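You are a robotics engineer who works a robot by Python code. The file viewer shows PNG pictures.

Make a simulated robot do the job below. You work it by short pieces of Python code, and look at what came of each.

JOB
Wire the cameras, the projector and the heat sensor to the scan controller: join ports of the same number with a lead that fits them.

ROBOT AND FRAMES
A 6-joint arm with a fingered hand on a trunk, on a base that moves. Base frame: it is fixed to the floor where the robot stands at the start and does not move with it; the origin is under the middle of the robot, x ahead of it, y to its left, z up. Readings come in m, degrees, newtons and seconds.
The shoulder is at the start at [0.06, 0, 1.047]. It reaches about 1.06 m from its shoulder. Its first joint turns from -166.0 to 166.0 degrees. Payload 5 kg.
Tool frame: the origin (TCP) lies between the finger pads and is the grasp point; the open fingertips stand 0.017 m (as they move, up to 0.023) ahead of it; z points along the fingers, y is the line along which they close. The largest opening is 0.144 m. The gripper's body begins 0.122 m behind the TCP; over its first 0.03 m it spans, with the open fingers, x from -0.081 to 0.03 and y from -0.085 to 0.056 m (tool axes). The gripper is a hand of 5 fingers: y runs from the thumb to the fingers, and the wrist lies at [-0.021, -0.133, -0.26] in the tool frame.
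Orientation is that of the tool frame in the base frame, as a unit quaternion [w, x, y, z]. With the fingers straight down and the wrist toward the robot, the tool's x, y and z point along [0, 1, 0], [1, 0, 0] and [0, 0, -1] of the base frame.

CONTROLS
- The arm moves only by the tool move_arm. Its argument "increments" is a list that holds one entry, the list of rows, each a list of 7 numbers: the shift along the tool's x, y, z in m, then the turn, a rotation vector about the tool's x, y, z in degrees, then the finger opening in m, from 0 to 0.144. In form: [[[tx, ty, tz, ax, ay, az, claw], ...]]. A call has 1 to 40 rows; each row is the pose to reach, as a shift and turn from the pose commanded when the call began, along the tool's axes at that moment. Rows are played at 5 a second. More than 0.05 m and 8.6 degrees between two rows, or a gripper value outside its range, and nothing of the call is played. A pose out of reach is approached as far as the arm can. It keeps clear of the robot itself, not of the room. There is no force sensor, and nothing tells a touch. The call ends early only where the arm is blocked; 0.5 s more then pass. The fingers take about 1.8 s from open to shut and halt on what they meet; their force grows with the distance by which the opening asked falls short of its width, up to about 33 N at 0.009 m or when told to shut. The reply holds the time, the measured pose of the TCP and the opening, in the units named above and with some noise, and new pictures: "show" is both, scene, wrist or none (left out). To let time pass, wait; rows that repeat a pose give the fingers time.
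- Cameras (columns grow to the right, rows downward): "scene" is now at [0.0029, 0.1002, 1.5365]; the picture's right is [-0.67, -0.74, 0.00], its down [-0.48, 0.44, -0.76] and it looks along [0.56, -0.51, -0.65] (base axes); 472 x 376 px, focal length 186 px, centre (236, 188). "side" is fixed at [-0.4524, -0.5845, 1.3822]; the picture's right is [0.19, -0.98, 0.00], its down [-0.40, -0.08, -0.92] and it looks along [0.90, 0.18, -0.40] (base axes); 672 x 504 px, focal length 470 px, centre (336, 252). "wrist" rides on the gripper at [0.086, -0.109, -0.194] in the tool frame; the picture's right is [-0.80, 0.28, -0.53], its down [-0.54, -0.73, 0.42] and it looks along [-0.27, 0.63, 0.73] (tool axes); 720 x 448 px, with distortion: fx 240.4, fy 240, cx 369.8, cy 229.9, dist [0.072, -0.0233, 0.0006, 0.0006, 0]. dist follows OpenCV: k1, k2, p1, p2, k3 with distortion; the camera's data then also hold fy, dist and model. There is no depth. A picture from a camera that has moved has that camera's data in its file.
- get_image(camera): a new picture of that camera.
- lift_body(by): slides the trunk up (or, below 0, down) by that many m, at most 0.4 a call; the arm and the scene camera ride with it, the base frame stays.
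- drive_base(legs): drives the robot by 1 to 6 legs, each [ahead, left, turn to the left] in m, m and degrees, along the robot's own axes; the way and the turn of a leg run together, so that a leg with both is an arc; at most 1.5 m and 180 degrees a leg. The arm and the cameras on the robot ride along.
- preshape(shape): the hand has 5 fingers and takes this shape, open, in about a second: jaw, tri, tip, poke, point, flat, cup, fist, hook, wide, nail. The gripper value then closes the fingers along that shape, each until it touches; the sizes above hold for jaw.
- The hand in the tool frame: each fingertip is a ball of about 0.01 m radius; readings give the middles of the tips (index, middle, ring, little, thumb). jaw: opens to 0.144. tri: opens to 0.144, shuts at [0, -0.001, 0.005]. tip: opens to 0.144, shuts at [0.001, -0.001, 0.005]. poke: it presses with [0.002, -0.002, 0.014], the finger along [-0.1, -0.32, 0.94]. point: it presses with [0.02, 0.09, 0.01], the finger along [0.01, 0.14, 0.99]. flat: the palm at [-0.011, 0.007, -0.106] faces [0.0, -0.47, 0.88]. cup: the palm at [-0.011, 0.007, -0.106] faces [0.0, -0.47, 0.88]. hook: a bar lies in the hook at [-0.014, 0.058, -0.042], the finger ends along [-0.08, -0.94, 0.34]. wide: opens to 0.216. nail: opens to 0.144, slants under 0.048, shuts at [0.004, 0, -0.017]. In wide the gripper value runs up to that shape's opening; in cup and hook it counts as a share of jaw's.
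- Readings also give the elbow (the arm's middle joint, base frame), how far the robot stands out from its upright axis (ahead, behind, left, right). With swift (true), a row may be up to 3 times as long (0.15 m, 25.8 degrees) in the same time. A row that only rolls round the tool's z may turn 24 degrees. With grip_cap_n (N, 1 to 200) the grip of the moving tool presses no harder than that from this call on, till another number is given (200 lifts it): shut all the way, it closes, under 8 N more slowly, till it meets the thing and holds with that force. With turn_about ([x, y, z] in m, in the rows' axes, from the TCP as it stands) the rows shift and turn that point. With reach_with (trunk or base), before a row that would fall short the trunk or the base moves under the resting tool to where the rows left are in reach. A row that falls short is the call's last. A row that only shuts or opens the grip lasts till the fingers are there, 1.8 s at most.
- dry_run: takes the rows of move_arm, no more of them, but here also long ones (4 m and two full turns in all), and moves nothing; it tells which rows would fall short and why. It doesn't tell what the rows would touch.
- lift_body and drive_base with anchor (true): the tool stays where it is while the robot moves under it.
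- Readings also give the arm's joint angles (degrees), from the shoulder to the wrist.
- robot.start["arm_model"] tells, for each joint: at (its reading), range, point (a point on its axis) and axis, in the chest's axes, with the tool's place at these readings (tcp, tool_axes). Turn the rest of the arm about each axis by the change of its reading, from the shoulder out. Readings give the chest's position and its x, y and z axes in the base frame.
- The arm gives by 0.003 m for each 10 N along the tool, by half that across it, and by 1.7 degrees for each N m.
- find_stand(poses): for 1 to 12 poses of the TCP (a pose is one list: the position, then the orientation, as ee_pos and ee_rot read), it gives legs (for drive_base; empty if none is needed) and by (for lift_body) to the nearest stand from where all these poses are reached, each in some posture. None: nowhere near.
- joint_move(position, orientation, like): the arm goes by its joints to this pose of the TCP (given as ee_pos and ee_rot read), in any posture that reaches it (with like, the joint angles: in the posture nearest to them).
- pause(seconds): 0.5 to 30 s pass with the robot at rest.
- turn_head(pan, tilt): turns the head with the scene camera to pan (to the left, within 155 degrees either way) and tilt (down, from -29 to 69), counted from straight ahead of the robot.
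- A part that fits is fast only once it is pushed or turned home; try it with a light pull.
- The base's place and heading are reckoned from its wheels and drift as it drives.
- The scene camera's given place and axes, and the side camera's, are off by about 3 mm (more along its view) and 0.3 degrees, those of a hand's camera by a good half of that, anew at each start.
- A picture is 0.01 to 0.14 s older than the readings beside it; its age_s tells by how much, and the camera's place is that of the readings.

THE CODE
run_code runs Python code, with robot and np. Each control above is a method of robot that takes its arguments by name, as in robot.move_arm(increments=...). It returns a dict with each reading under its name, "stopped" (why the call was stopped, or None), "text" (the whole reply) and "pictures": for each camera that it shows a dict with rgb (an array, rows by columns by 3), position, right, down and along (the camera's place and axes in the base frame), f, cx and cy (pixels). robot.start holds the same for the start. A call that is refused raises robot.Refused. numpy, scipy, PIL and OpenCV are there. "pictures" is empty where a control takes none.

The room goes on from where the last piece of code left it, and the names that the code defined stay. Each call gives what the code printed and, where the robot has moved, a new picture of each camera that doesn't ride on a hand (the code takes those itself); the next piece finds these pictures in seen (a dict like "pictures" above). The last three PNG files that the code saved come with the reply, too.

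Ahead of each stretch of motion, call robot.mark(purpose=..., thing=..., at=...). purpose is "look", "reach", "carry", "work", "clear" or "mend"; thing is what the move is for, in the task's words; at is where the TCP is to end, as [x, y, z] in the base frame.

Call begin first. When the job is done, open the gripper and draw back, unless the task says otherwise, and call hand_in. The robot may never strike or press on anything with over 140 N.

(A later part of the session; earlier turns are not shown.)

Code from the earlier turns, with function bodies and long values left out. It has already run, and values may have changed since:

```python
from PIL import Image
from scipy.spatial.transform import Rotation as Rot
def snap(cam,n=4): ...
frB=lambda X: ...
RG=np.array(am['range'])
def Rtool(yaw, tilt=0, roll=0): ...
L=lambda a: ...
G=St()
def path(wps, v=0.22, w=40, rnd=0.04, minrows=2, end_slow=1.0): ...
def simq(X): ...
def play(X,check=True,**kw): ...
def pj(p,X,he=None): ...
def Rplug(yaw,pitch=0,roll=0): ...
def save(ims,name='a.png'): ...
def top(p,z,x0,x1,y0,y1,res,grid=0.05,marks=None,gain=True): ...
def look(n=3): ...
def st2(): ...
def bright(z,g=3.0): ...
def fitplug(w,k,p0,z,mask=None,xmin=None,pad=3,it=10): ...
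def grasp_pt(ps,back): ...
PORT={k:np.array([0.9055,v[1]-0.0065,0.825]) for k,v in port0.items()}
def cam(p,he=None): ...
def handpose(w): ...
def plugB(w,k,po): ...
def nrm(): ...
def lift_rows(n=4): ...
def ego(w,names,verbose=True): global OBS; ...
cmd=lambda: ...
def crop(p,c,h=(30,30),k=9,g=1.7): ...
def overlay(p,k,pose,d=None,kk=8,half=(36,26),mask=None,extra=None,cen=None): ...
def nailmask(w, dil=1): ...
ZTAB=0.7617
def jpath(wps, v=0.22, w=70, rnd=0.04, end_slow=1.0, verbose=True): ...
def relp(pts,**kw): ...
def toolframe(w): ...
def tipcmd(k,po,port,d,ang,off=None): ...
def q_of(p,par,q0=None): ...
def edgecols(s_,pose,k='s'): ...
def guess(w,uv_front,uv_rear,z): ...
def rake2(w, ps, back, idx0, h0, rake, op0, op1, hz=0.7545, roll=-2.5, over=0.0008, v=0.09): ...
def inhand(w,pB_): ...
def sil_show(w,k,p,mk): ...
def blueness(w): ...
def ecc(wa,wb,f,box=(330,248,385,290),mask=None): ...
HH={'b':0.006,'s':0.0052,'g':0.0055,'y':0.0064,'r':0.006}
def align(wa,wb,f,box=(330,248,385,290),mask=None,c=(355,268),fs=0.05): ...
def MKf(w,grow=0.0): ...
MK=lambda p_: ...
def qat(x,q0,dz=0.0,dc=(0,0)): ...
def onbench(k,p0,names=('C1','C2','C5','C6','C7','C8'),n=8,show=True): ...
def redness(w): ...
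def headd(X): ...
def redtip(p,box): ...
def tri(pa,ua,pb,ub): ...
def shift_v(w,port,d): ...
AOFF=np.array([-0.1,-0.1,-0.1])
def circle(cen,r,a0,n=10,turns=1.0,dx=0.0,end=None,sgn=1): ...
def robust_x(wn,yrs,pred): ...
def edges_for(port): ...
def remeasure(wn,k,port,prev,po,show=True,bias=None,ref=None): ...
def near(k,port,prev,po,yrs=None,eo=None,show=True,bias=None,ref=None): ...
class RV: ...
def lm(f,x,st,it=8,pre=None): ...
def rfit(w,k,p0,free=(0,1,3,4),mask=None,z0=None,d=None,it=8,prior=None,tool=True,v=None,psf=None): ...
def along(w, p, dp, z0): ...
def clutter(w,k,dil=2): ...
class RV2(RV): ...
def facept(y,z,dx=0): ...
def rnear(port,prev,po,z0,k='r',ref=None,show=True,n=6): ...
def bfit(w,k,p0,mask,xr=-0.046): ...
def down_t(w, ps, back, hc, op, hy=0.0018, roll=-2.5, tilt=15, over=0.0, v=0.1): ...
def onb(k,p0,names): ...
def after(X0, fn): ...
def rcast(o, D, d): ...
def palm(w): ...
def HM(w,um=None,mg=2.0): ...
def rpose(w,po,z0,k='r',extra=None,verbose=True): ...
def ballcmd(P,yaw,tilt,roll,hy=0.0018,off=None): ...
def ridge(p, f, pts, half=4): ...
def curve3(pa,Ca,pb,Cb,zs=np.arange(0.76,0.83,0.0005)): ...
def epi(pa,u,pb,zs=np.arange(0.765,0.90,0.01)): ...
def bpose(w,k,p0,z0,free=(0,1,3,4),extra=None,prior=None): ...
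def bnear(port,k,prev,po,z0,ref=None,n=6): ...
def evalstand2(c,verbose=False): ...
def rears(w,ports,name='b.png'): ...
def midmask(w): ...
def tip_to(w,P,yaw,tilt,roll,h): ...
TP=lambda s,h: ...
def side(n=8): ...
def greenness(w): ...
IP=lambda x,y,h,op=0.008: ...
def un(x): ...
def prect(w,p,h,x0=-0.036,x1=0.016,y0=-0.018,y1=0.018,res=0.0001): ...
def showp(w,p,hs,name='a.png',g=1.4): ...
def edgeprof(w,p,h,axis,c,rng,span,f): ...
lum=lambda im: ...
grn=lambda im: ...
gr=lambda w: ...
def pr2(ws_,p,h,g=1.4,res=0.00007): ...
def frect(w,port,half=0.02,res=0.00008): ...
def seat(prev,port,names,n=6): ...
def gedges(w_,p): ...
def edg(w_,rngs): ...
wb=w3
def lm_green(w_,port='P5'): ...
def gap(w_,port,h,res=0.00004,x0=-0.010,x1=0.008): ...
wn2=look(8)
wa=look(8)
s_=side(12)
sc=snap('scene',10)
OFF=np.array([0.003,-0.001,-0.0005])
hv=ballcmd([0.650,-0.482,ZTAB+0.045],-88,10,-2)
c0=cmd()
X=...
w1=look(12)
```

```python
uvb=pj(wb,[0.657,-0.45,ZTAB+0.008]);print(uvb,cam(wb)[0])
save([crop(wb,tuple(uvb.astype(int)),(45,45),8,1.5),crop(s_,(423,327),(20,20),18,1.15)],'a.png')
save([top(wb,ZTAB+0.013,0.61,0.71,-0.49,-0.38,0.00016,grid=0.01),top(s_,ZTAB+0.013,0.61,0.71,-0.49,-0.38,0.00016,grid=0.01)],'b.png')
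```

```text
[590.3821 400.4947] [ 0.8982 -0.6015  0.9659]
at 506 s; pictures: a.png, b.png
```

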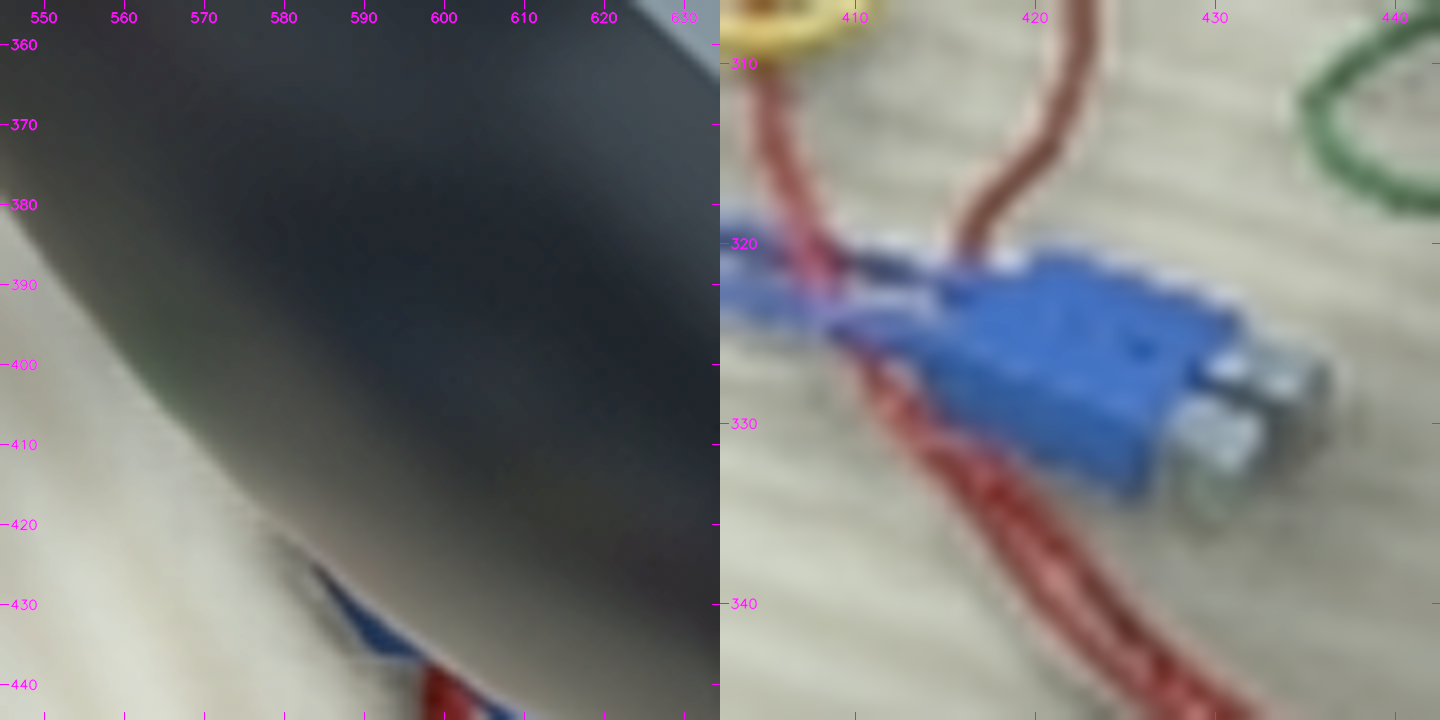

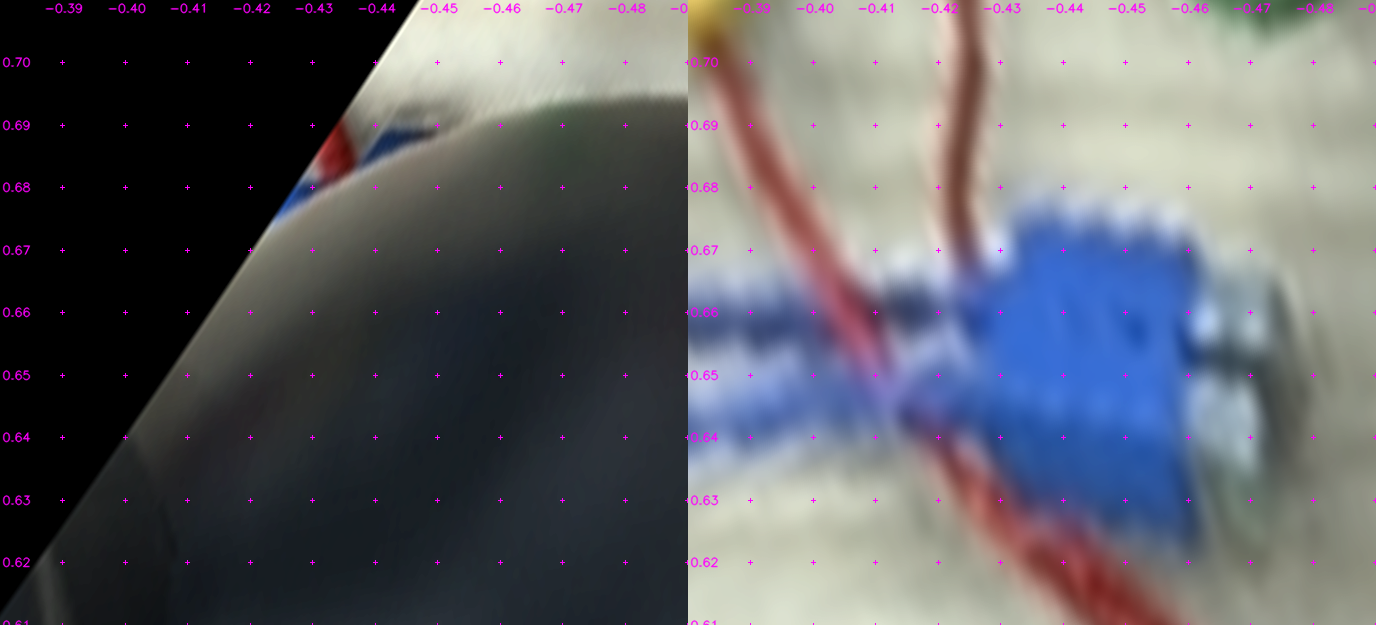

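```python
def idxcmd(P,yaw,tilt,roll,off=None,tip=0):
    R=Rot.from_euler('ZXY',[yaw,roll,-tilt],degrees=True).as_matrix();return np.r_[np.array(P)-R@(G.tips[tip]*[1,-1,-1])-(OFF if off is None else off),yaw,tilt,roll]
OFF=G.mp-G.cp;print(OFF)
t=idxcmd([0.639,-0.413,ZTAB+0.030],-90,8,10);print(t)
X=jpath([[*t,0.025]],v=0.12,w=40)
robot.mark(purpose='reach',thing='blue data lead, first plug',at=L(frB(t[:3])))
play(X)
w1=look(12);st2()
save([top(w1,ZTAB+0.013,0.60,0.72,-0.50,-0.38,0.00016,grid=0.01),crop(w1,(335,265),(47,47),8,1.5)[:750]],'a.png')
```

```text
[0.0034 0.0004 0.0005]
[  0.6607  -0.4116   0.7783 -90.       8.      10.    ]
rows 7 max turn 3.2 tilt 8.0 10.0 roll -1.0 10.0 {'err': np.float64(0.0001), 'smin': np.float64(0.102), 'dq': array([1., 2., 0., 2., 4., 4., 4.]), 'q': array([ -1.,  22.,   0., 104., -36.,  98., 157.]), 'lo': array([ -1.,  22.,   0.,  95., -51.,  98., 141.]), 'hi': array([  4.,  29.,   0., 104., -36., 115., 157.])}
t 507.7 tcp [ 0.6643 -0.4108  0.7787] [-89.65   7.9    9.7 ] dev mm [3.6 0.8 0.4] [ 0.35 -0.1  -0.3 ] open 0.0245 tips [  4.1  22.5 -16.6   2.7 -22.1 -18.8]
at 508 s; pictures: scene, side, a.png
```

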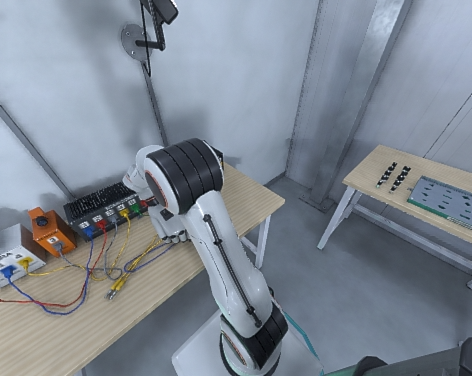

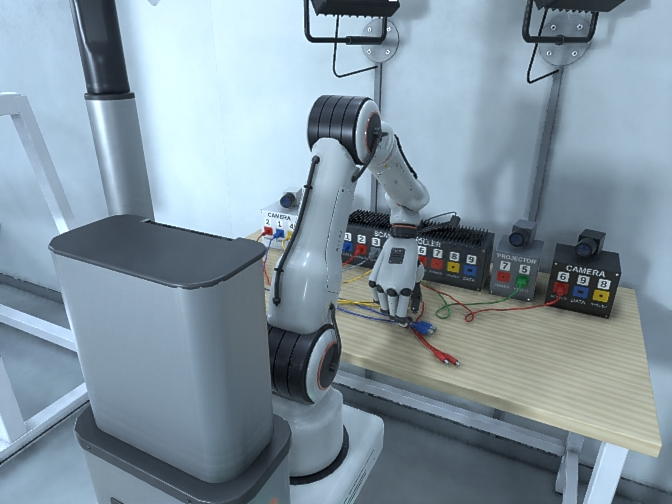

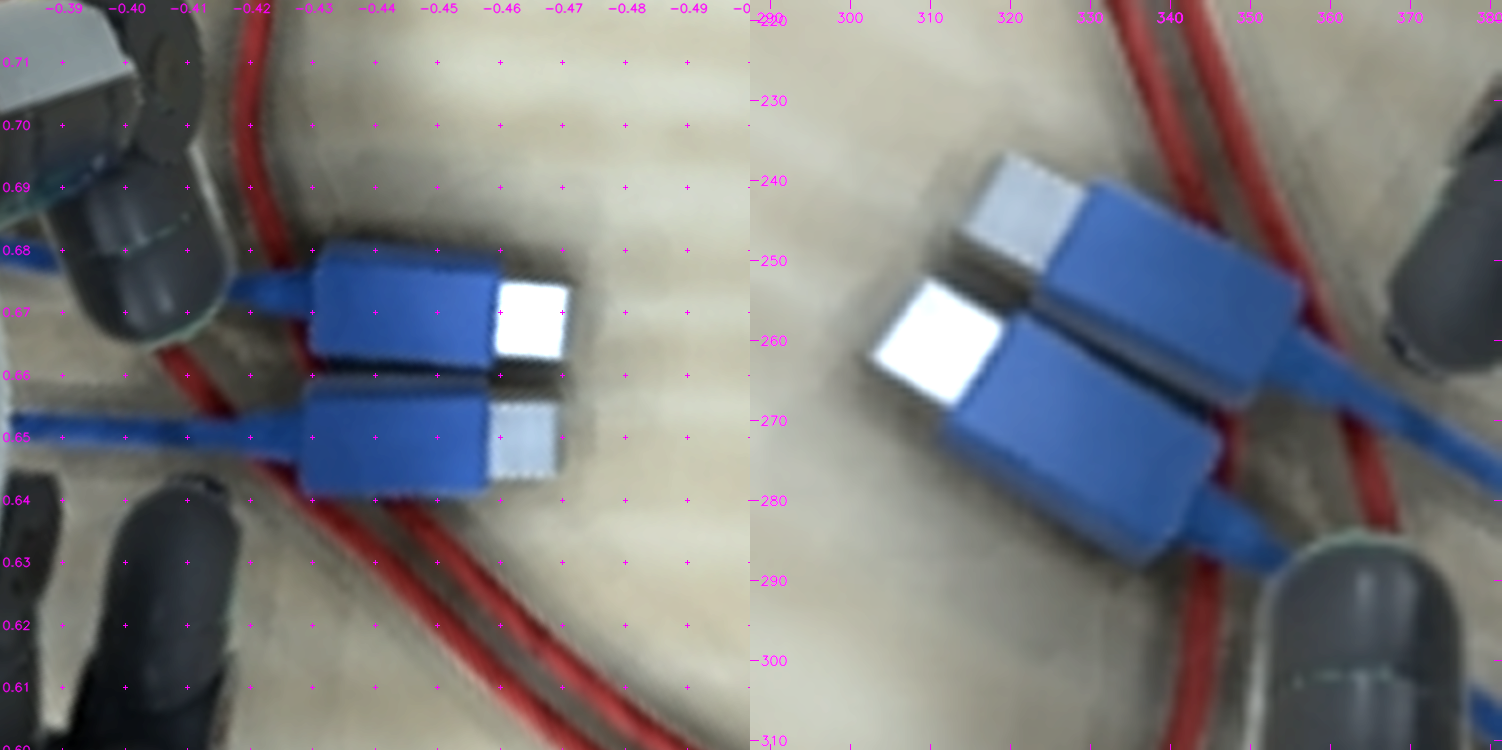

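```python
import inspect
w=look(6);w['corr']=np.zeros(6)
s=side(6);sc=snap('scene',6)
Image.fromarray(bright(w['rgb'],1.3)).resize((1440,896),Image.BICUBIC).save('a.png')
Image.fromarray(s['rgb']).resize((1344,1008),Image.BICUBIC).save('b.png')
Image.fromarray(top(w,ZTAB+0.006,0.52,0.80,-0.62,-0.32,0.0003,grid=0.02)).save('c.png')
print(cmd(),G.tips,OFF)
```

```text
[  0.6607  -0.4116   0.7783 -90.       8.      10.    ] [[ 0.0041  0.0225 -0.0166]
 [ 0.0027 -0.0221 -0.0188]] [0.0034 0.0004 0.0005]
at 508 s; pictures: a.png, b.png, c.png
```

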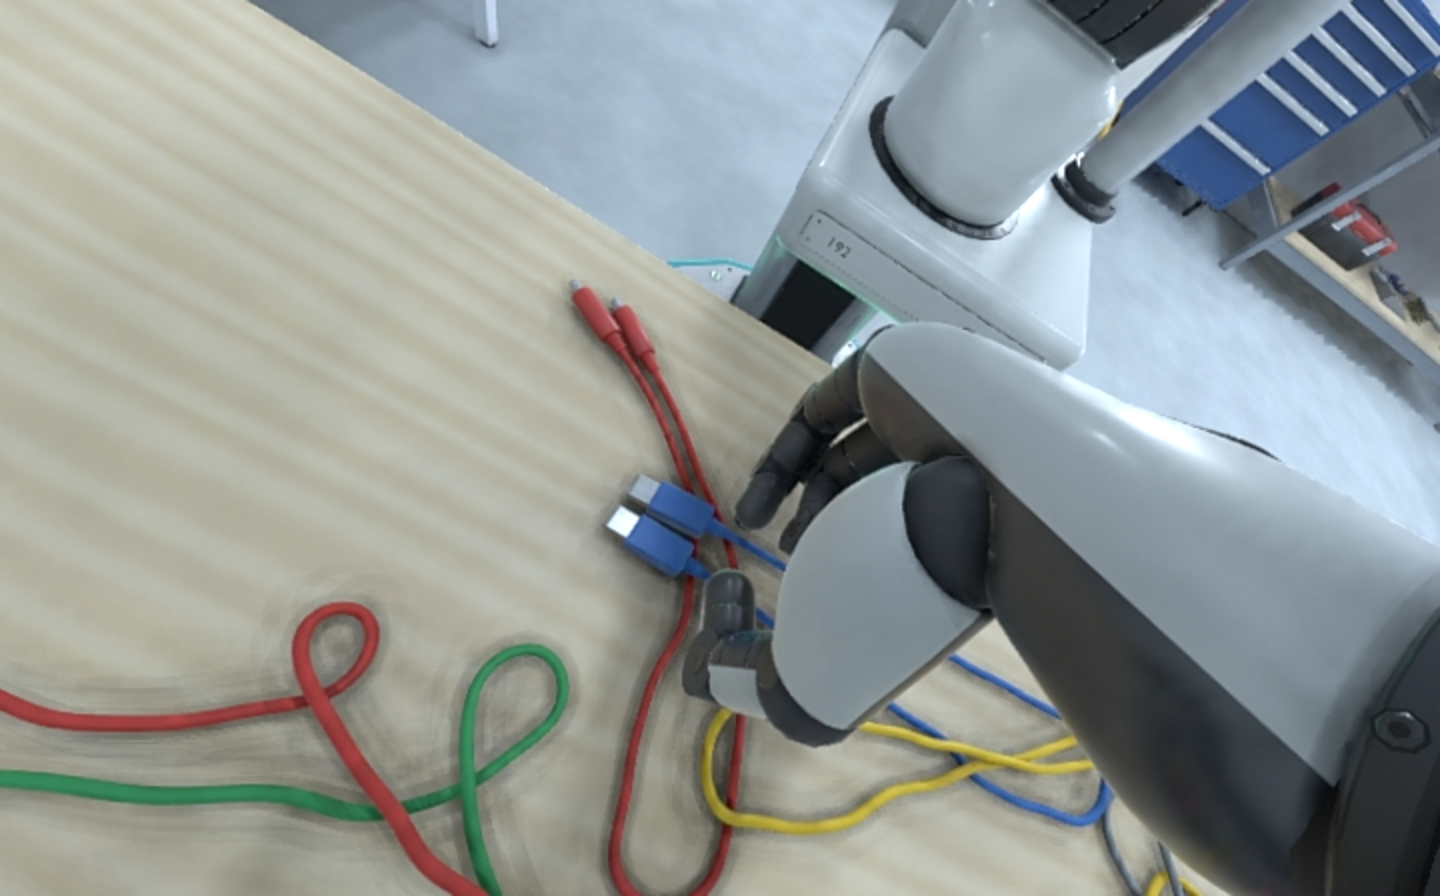

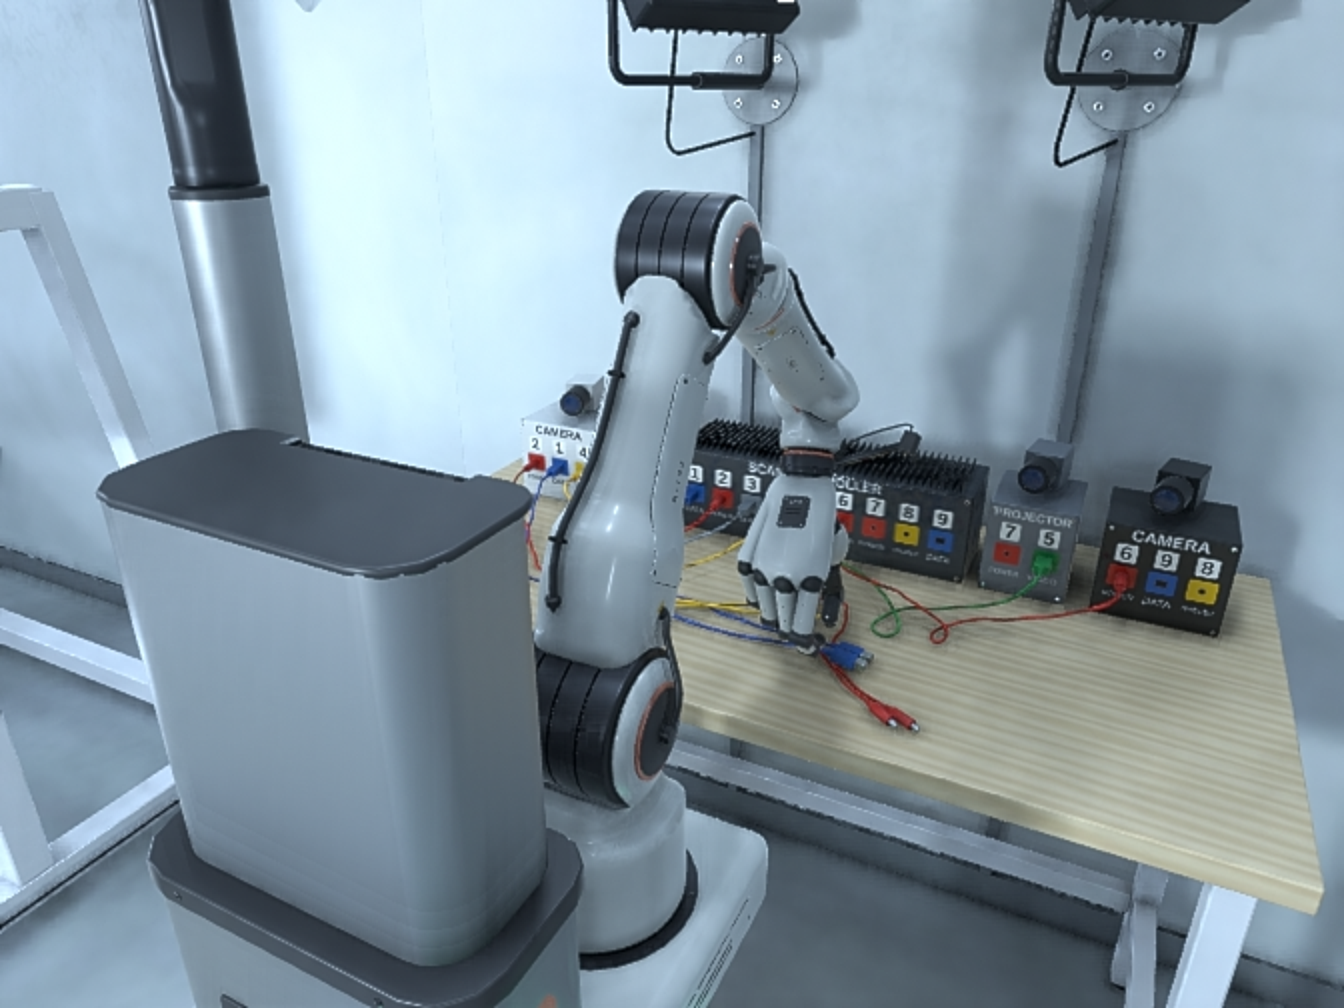

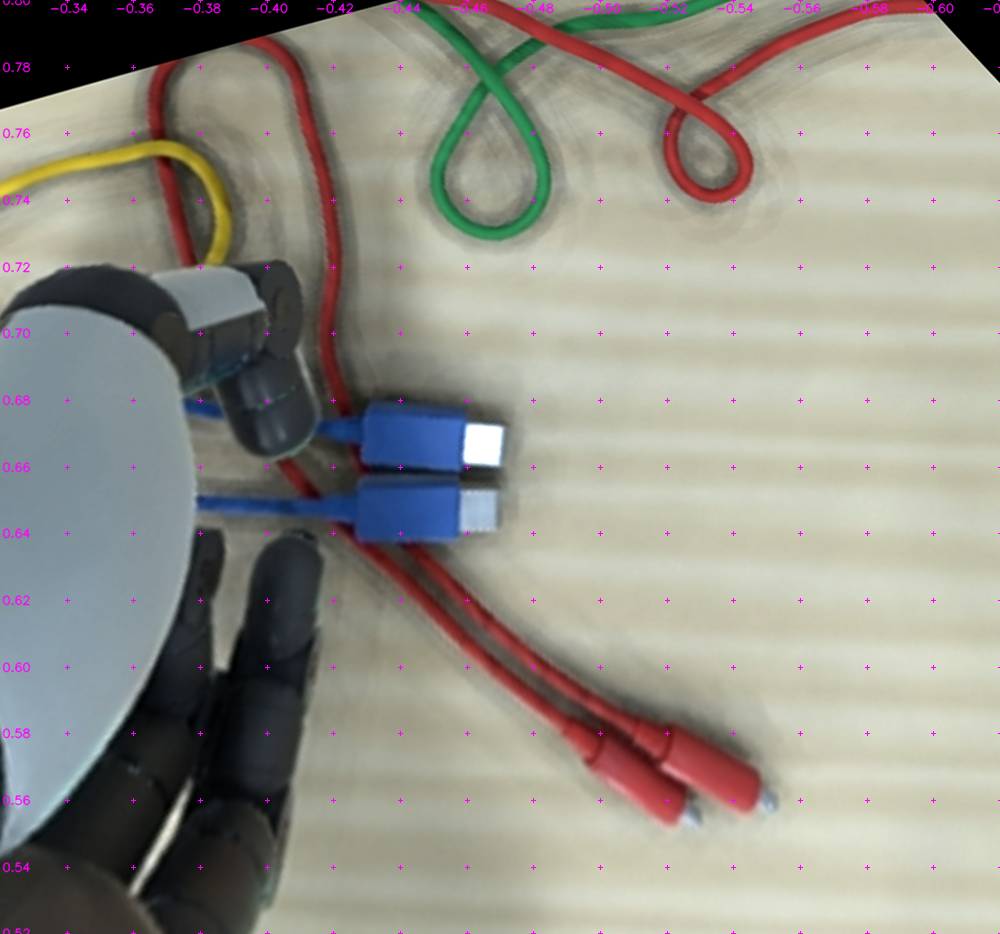

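```python
w1=w
o,R=handpose(w);print('index now',o+R@(G.tips[0]*[1,-1,-1]),'thumb',o+R@(G.tips[1]*[1,-1,-1]))
OFF=o-G.cp;print(OFF)
a=idxcmd([0.6388,-0.4135,ZTAB+0.0165],-90,8,10);b=idxcmd([0.6395,-0.440,ZTAB+0.016],-90,8,10)
robot.mark(purpose='work',thing='blue lead (9): slide its plug clear of its twin',at=L(frB(b[:3])))
X=path([[*a,0.025],[*b,0.025]],v=0.04,rnd=0.005);print(len(X),simq(X))
play(X);w=look(6);w['corr']=np.zeros(6);st2()
o,R=handpose(w);print('index now',o+R@(G.tips[0]*[1,-1,-1]),'thumb',o+R@(G.tips[1]*[1,-1,-1]))
Image.fromarray(top(w,ZTAB+0.010,0.54,0.74,-0.58,-0.36,0.00022,grid=0.02)).save('c.png')
Image.fromarray(crop(w,(350,270),(70,55),7,1.3)).save('a.png')
```

```text
index now [ 0.6383 -0.4132  0.7909] thumb [ 0.6819 -0.4113  0.8003]
[ 0.0026  0.0003 -0.0005]
8 {'err': np.float64(0.0001), 'smin': np.float64(0.114), 'dq': array([1., 1., 0., 1., 0., 1., 1.]), 'q': array([  2.,  24.,   0., 104., -36.,  96., 155.]), 'lo': array([ -1.,  22.,   0., 103., -36.,  96., 155.]), 'hi': array([  2.,  24.,   0., 104., -35.,  99., 157.])}
t 509.5 tcp [ 0.6651 -0.4408  0.7676] [-89.72   7.77   9.65] dev mm [ 3.1 -2.2  2.3] [ 0.28 -0.23 -0.35] open 0.0245 tips [  3.1  23.1 -15.6   2.7 -22.1 -18.8]
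index now [ 0.6387 -0.4423  0.7786] thumb [ 0.6827 -0.4413  0.7892]
at 510 s; pictures: scene, side, c.png, a.png
```

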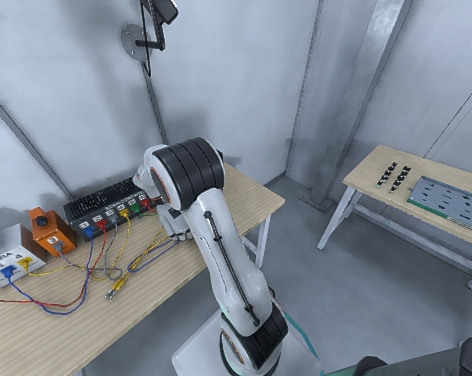

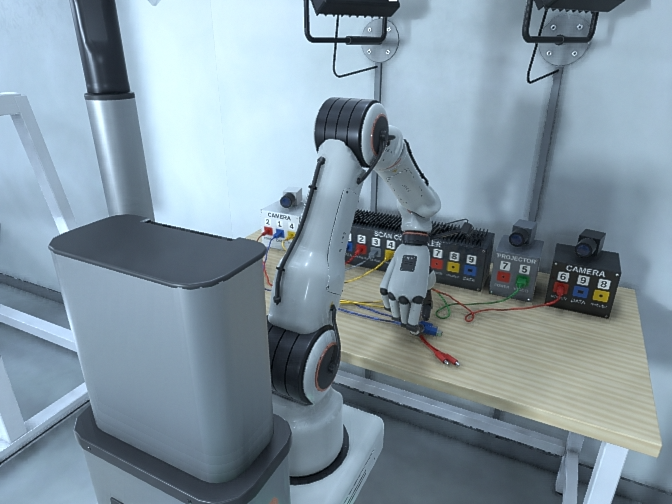

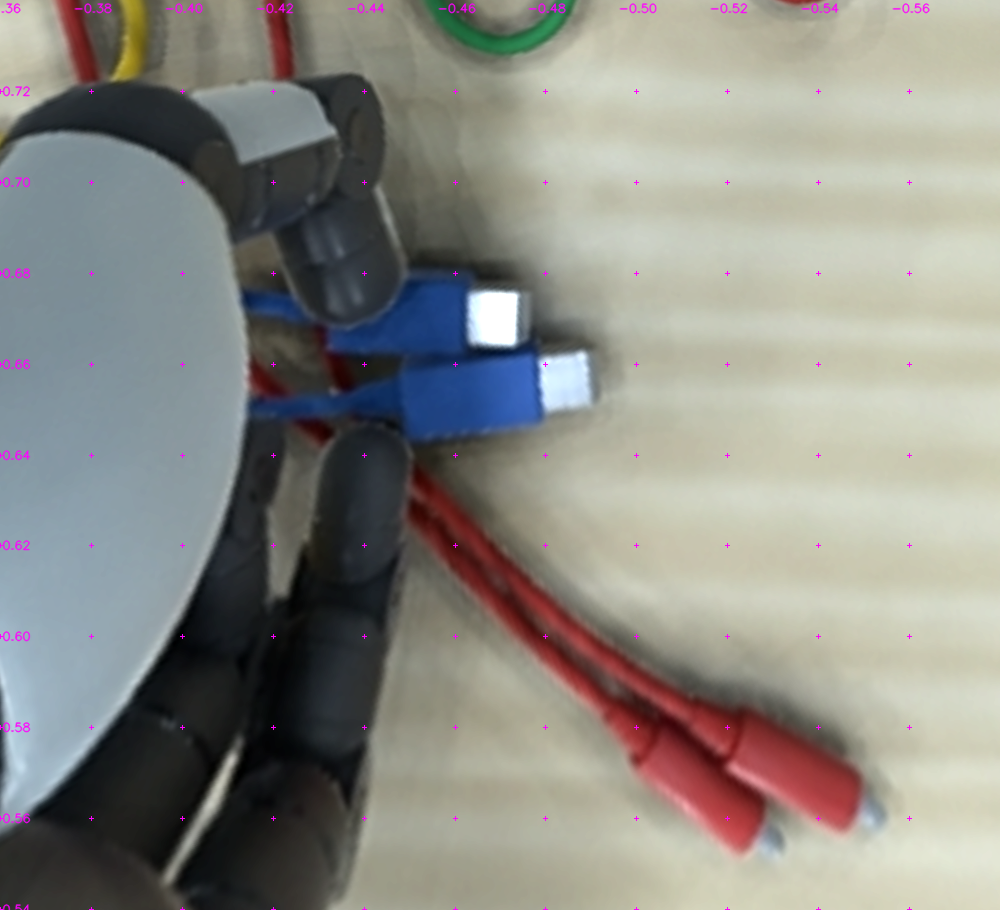

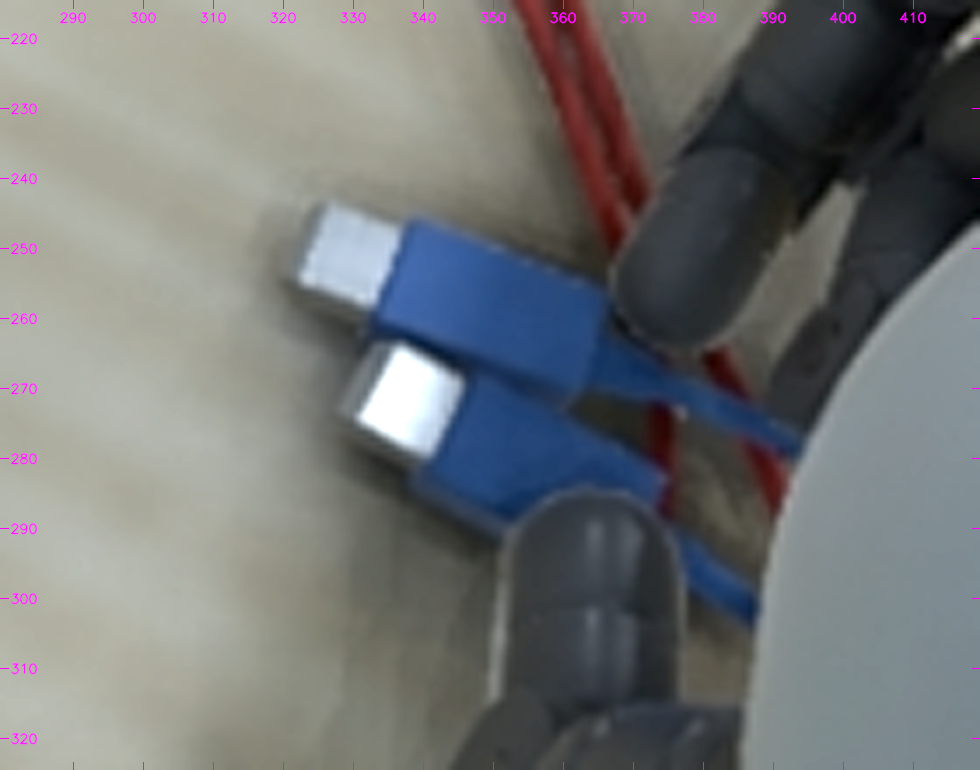

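```python
OFF=o-G.cp;print(OFF)
a=idxcmd([0.6410,-0.458,ZTAB+0.0152],-90,8,10);b=idxcmd([0.6425,-0.479,ZTAB+0.0140],-90,8,10)
robot.mark(purpose='work',thing='blue lead (9): slide its plug clear of its twin',at=L(frB(b[:3])))
X=path([[*a,0.025],[*b,0.025]],v=0.04,rnd=0.008);print(len(X),simq(X))
play(X);w=look(6);w['corr']=np.zeros(6);st2()
o,R=handpose(w);print('index now',o+R@(G.tips[0]*[1,-1,-1]),'thumb',o+R@(G.tips[1]*[1,-1,-1]))
Image.fromarray(top(w,ZTAB+0.010,0.54,0.74,-0.60,-0.38,0.00022,grid=0.02)).save('c.png')
Image.fromarray(crop(w,(350,270),(70,55),7,1.3)).save('a.png')
```

```text
[ 0.0021 -0.0027  0.0015]
8 {'err': np.float64(0.0001), 'smin': np.float64(0.113), 'dq': array([1., 0., 0., 1., 0., 1., 1.]), 'q': array([  6.,  25.,   0., 102., -38.,  95., 152.]), 'lo': array([  2.,  24.,   0., 102., -38.,  95., 152.]), 'hi': array([  6.,  25.,   0., 104., -36.,  96., 155.])}
t 511.3 tcp [ 0.6661 -0.4751  0.7647] [-89.68   7.76   9.64] dev mm [0.2 0.2 2.1] [ 0.32 -0.24 -0.36] open 0.0246 tips [  3.1  23.1 -15.6   2.7 -22.1 -18.8]
index now [ 0.6398 -0.4767  0.7757] thumb [ 0.6838 -0.4757  0.7863]
at 511 s; pictures: scene, side, c.png, a.png
```

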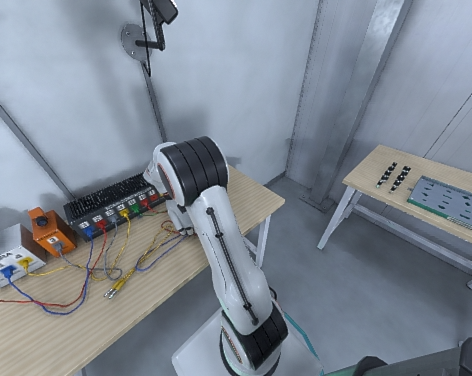

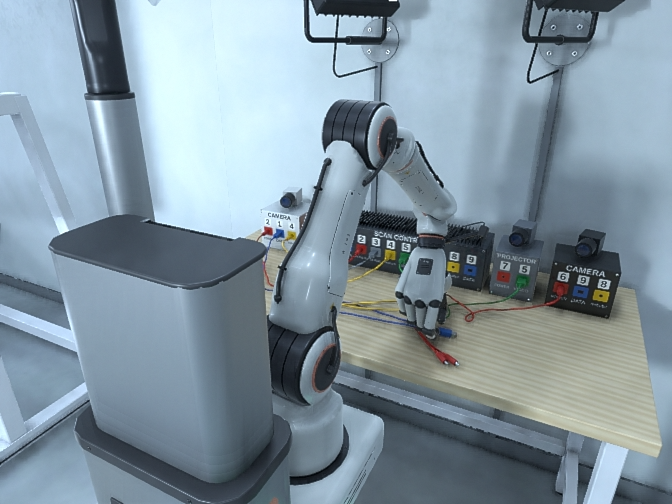

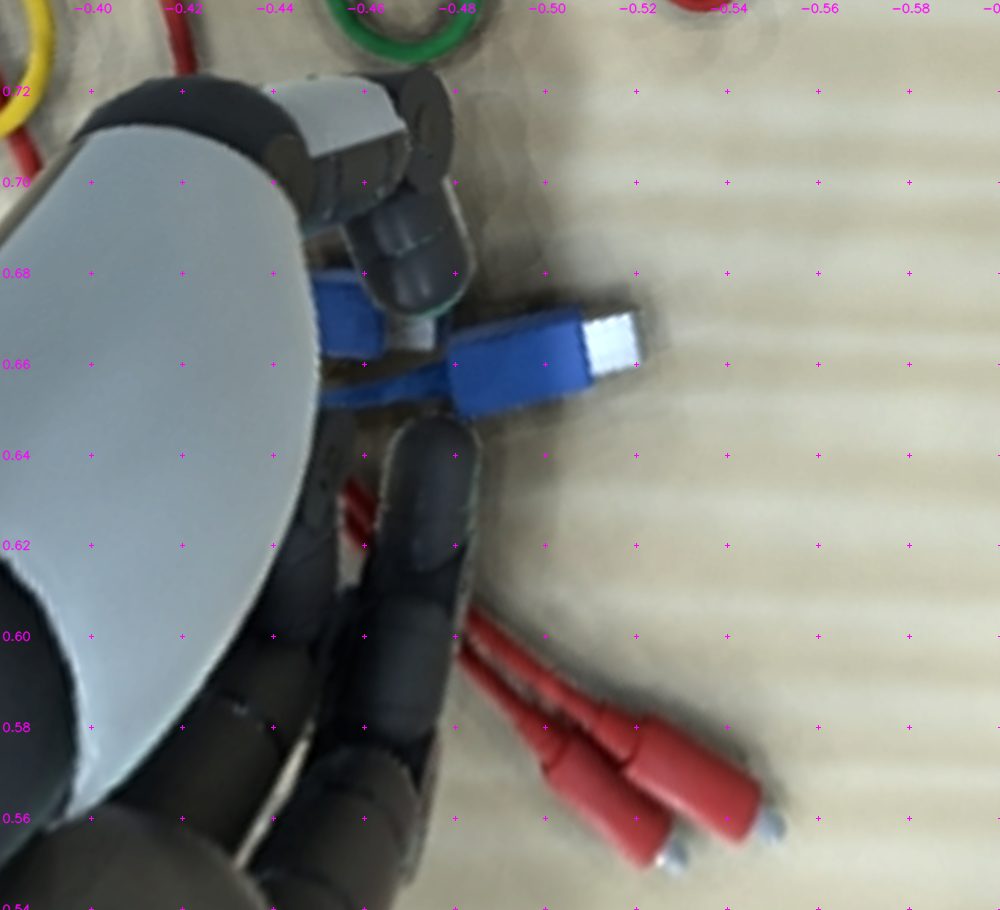

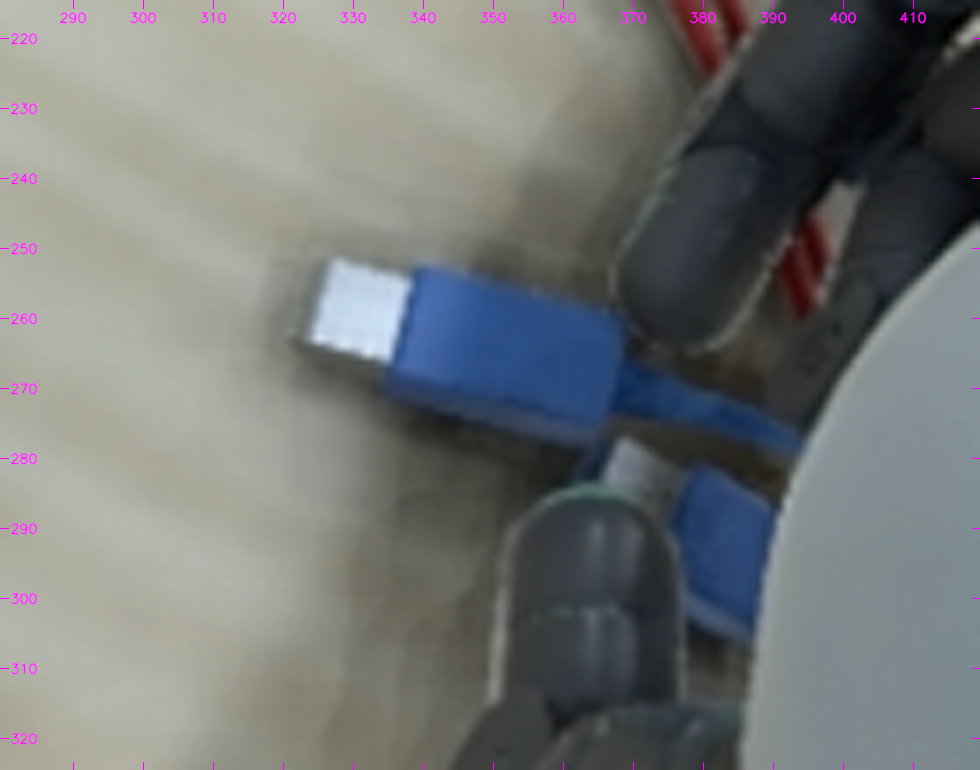

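```python
g=guess(w,(337,261),(366,270),ZTAB+0.010);print(g)
p0=np.r_[g[0],g[1],ZTAB+HH['b'],g[2],0,0]
mk=nailmask(w,2)|HM(w);mk[276:310,362:400]=True
ps,rm=fitplug(w,'b',p0,ZTAB+HH['b'],mk);print(ps,rm)
save([overlay(w,'b',ps,kk=12,mask=mk)],'a.png')
g=grasp_pt(ps,0.0175);print(g)
```

```text
[  0.6637  -0.5086 -79.2742]
[  0.6627  -0.5082   0.7677 -75.5691   0.       0.    ] (4.66, 5.68)
[ 0.6584 -0.4913  0.7677]
at 511 s; pictures: a.png
```

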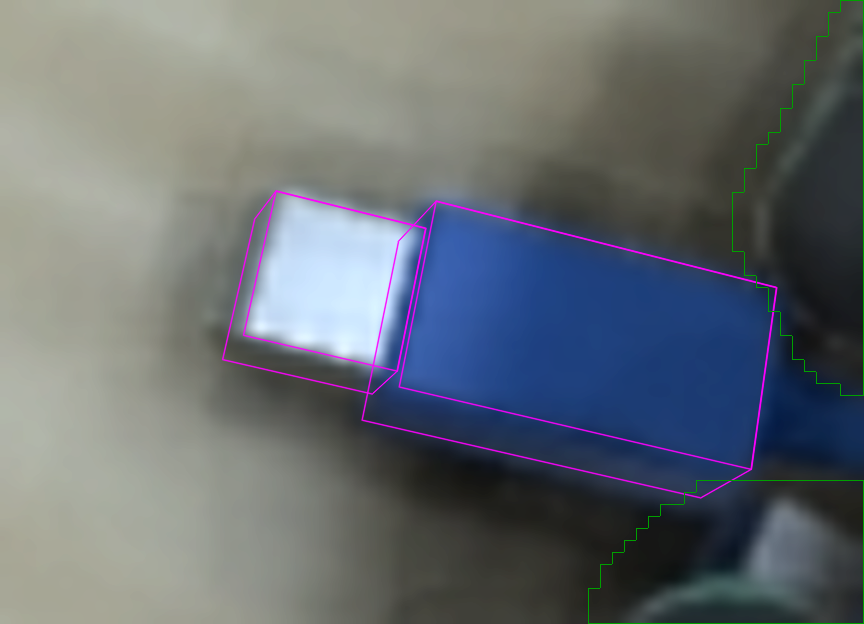

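```python
def balls(X,off=None):
    off=OFF if off is None else off
    return np.array([np.r_[[x[:3]+off+Rtool(*x[3:6])@t_ for t_ in G.tips]].ravel()-[0,0,ZTAB]*2 for x in X])
OFF=handpose(w)[0]-G.cp
g=grasp_pt(ps,0.0178);P=np.r_[g[:2],ZTAB+0.0133];t=tip_to(w,P,ps[3],13,-2,[0.0042,0.001,0.0172])
m=t.copy();m[2]+=0.0065;m[3]=-80;m[4]=11.5;m[5]=4.5
X=path([[*m,0.025],[*(t[:3]+[0,0,0.002]),*t[3:],0.025],[*t,0.025]],v=0.04,w=22,rnd=0.004)
print(balls(X).round(4),simq(X))
robot.mark(purpose='reach',thing='blue lead (9): near plug',at=L(frB(t[:3])))
play(X);w=look(8);w['corr']=np.zeros(6);st2()
o,R=handpose(w);print('index now',o+R@(G.tips[0]*[1,-1,-1]),'thumb',o+R@(G.tips[1]*[1,-1,-1]))
mk=nailmask(w,2)|HM(w)
p2,rm=fitplug(w,'b',ps,ZTAB+HH['b'],mk);print(p2,rm,inhand(w,p2))
save([overlay(w,'b',p2,kk=10,mask=mk),crop(w,(357,272),(36,26),10,1.5)],'a.png')
```

```text
[[ 0.6392 -0.4777  0.014   0.6833 -0.4764  0.0246]
 [ 0.6379 -0.4812  0.0144  0.6821 -0.4784  0.0243]
 [ 0.6358 -0.4869  0.0151  0.68   -0.4817  0.0237]
 [ 0.6337 -0.4929  0.0158  0.6778 -0.485   0.0229]
 [ 0.6334 -0.4956  0.0155  0.6774 -0.4855  0.0203]
 [ 0.6341 -0.496   0.0146  0.6779 -0.4846  0.0175]
 [ 0.6346 -0.4962  0.0133  0.6782 -0.484   0.0151]
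 [ 0.6346 -0.4962  0.0122  0.6782 -0.484   0.0139]] {'err': np.float64(0.0001), 'smin': np.float64(0.109), 'dq': array([1., 2., 0., 1., 3., 2., 2.]), 'q': array([  1.,  30.,   0., 100., -53., 104., 144.]), 'lo': array([  1.,  25.,   0., 100., -53.,  96., 144.]), 'hi': array([  6.,  30.,   0., 102., -38., 104., 152.])}
t 513.1 tcp [ 0.6593 -0.4925  0.7571] [-75.53  13.18  -1.79] dev mm [ 1.8 -1.6  1. ] [ 0.28 -0.06 -0.21] open 0.0246 tips [  4.3  23.5 -16.    2.7 -22.1 -18.8]
index now [ 0.6362 -0.4996  0.7738] thumb [ 0.6799 -0.4861  0.7748]
[  0.6615  -0.5086   0.7677 -76.8347   0.       0.    ] (5.21, 6.18) [  0.0177  -0.0011   0.0072  -1.2974 -13.2831   1.5279]
at 513 s; pictures: scene, side, a.png
```

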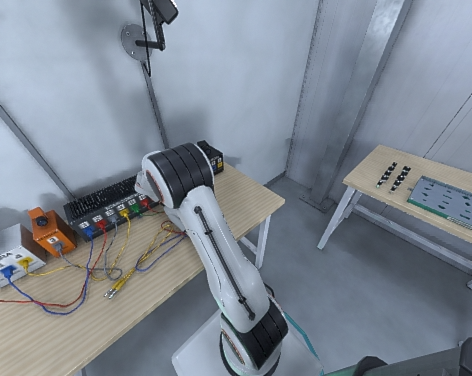

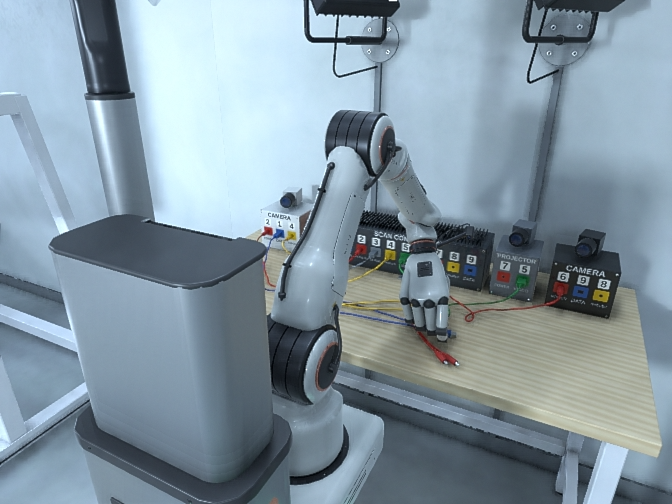

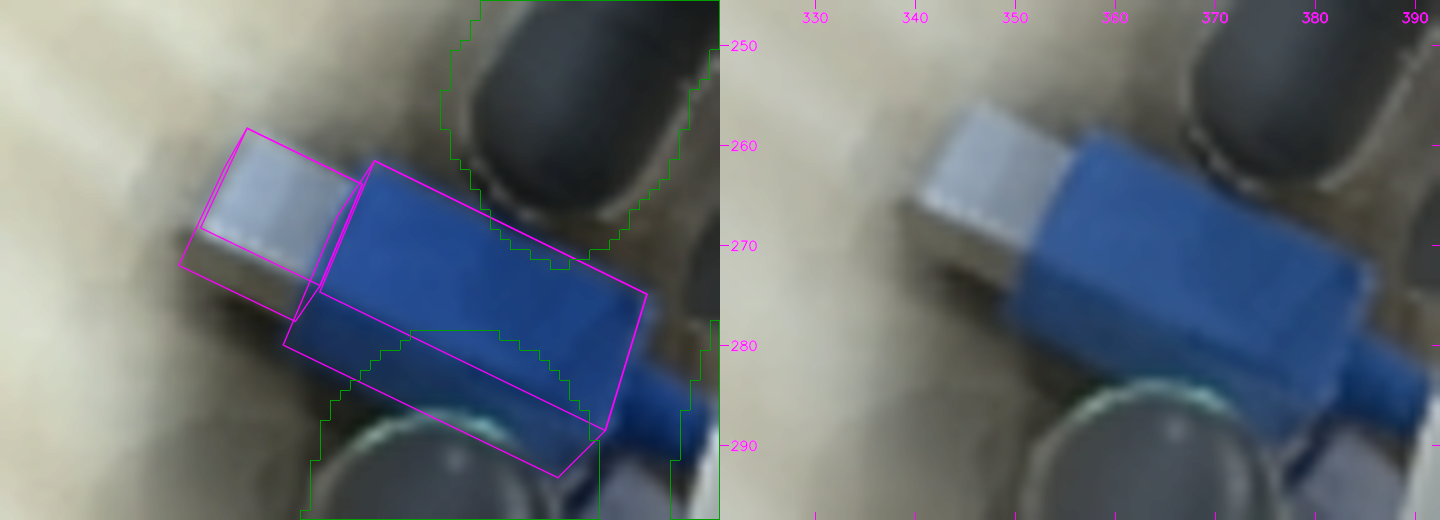

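```python
robot.mark(purpose='reach',thing='blue lead (9): near plug',at=L(frB(G.cp)))
c=cmd();c[:3]+=-0.0012*Rplug(p2[3])[:,0]-0.0008*Rplug(p2[3])[:,1]
play([np.r_[c,0.025],np.r_[c,0.0]],grip_cap_n=5);play([np.r_[c,0.0]],grip_cap_n=15)
w=look(8);w['corr']=np.zeros(6);st2()
mk=nailmask(w,2)|HM(w)
p3,rm=fitplug(w,'b',p2,ZTAB+HH['b'],mk);ph=inhand(w,p3);Rp=Rplug(*ph[3:]);Z0=ph[2]-(ph[0]-0.004)*Rp[2,0]/Rp[0,0];print(p3,rm,ph,Z0)
save([overlay(w,'b',p3,kk=10,mask=mk),crop(w,(357,272),(36,26),10,1.5)],'a.png');wg=w
```

```text
t 515.3 tcp [ 0.6592 -0.4911  0.7559] [-75.58  13.14  -1.74] dev mm [ 2.8 -1.2 -0.1] [ 0.23 -0.1  -0.16] open 0.0109 tips [  4.9  14.4 -15.9   2.4 -16.9 -17.9]
[  0.6642  -0.5076   0.7677 -73.952    0.       0.    ] (5.1, 6.22) [  0.019    0.0014   0.0083   1.7134 -13.1453   2.1616] 0.011764065953598104
at 515 s; pictures: scene, side, a.png
```

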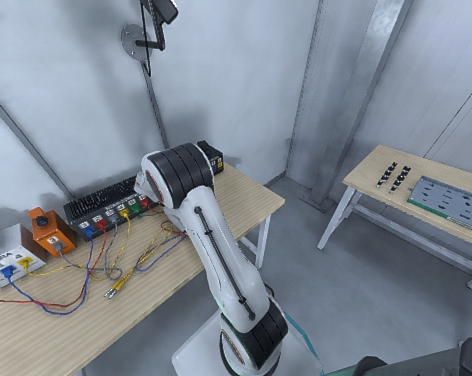

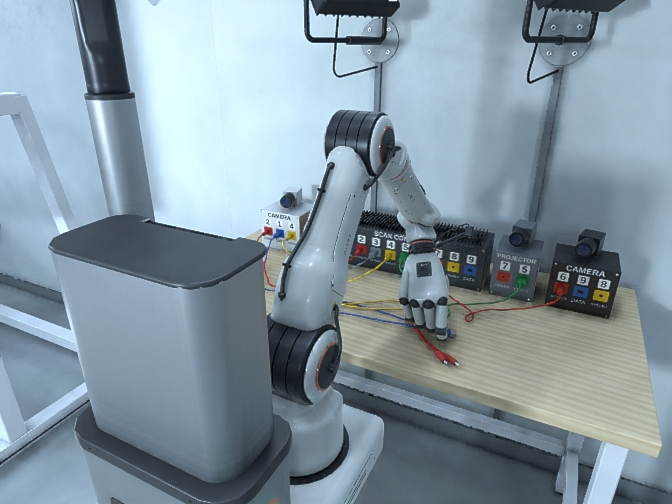

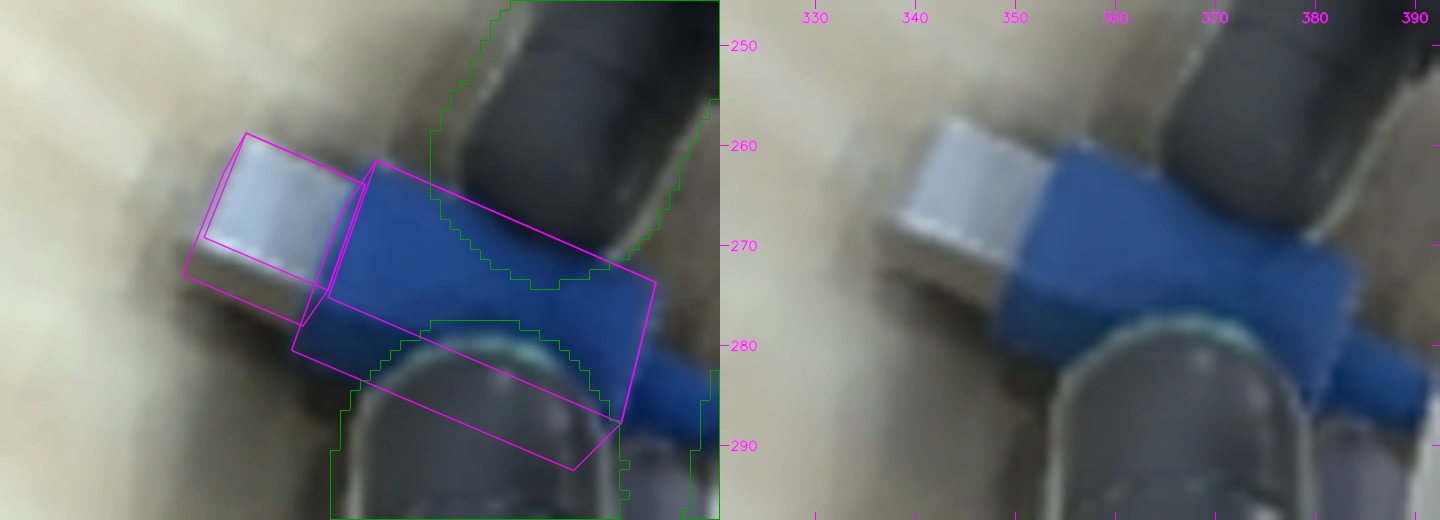

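```python
po=bpose(wg,'b',ph,Z0,(0,1,3));port='C9'
print(OFF,AOFF);OFF=np.array([0.003,0.0,0.0003])
t=tipcmd('b',po,port,(-70,0,3),(0,0,0));print(t)
mid=np.r_[0.70,-0.495,t[2]+0.004,-50,t[4],t[5]]
X=after(np.array(lift_rows(2)),lambda:jpath([[*mid,0.0],[*t,0.0]],v=0.16,rnd=0.05))
print(X.round(3))
robot.mark(purpose='carry',thing='blue lead (9): plug to controller port 9',at=L(frB(t[:3])))
play(X)
ws=look(10);ego(ws,['C7','C8','C9','P7']);st2()
p1=bpose(ws,'b',po,Z0,(0,1,3));print(plugB(ws,'b',p1)[0]-PORT[port],plugB(ws,'b',p1)[1])
Image.fromarray(bright(ws['rgb'],1.3)).resize((1440,896),Image.BICUBIC).save('b.png')
save([overlay(toolframe(ws),'b',p1,kk=10),crop(ws,(357,272),(36,26),10,1.5)],'a.png')
```

```text
[19.09  1.7   8.24] [  2.3 -13.1   2.2] tip [30.77  2.17  5.51] sg [0.2] (5.39, 6.4)
[-0.0007 -0.0003  0.0013] [-0.1 -0.1 -0.1]
[ 0.8078 -0.4956  0.811  -2.0401 13.12   -1.7331]
rows 14 max turn 7.4 tilt 13.0 13.0 roll -2.0 -1.0 {'err': np.float64(0.0), 'smin': np.float64(0.108), 'dq': array([1., 2., 0., 1., 2., 5., 4.]), 'q': array([ -1.,  20.,   0., 106., -68.,  65., 110.]), 'lo': array([ -3.,  20.,   0.,  99., -68.,  65., 110.]), 'hi': array([  1.,  29.,   0., 106., -54., 107., 142.])}
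[[  0.656  -0.49    0.764 -75.817  13.244  -1.581   0.   ]
 [  0.656  -0.49    0.772 -75.817  13.244  -1.581   0.   ]
 [  0.659  -0.49    0.774 -74.442  13.204  -1.458   0.   ]
 [  0.665  -0.491   0.781 -70.314  13.125  -1.197   0.   ]
 [  0.676  -0.492   0.792 -63.761  13.083  -1.027   0.   ]
 [  0.689  -0.493   0.802 -56.485  13.084  -0.992   0.   ]
 [  0.703  -0.494   0.808 -49.046  13.085  -0.898   0.   ]
 [  0.718  -0.495   0.811 -41.889  13.089  -0.812   0.   ]
 [  0.732  -0.495   0.813 -35.096  13.098  -0.749   0.   ]
 [  0.746  -0.495   0.813 -28.65   13.117  -0.71    0.   ]
 [  0.76   -0.495   0.813 -22.458  13.149  -0.726   0.   ]
 [  0.774  -0.495   0.812 -16.411  13.173  -0.864   0.   ]
 [  0.788  -0.495   0.812 -10.487  13.176  -1.13    0.   ]
 [  0.799  -0.496   0.811  -5.77   13.156  -1.435   0.   ]
 [  0.806  -0.496   0.811  -2.968  13.13   -1.654   0.   ]
 [  0.808  -0.496   0.811  -2.04   13.12   -1.733   0.   ]]
resid [('C7', [-0.04, 0.06], 0.12), ('C8', [0.13, -0.14], 0.09), ('C9', [-0.13, 0.19], 0.12), ('P7', [-0.01, -0.11], 0.2)]
corr mm [ 0.53 -0.67 -0.1 ] [-0.001 -0.008  0.031] face [0.9067 0.3066 0.8206] [45.09 46.   48.12 45.01]
t 518.9 tcp [ 0.8105 -0.4949  0.8113] [-1.66 12.9  -1.96] dev mm [2.7 0.7 0.3] [ 0.38 -0.22 -0.22] open 0.0099 tips [  4.9  14.4 -15.9   2.4 -16.9 -17.9]
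[19.45  2.    8.15] [  2.3 -13.1   2.2] tip [31.12  2.47  5.42] sg [0.1] (5.08, 7.48)
[-0.0687 -0.0011  0.0021] [ 0.575  -0.2618 -0.3417]
at 519 s; pictures: scene, side, b.png, a.png
```

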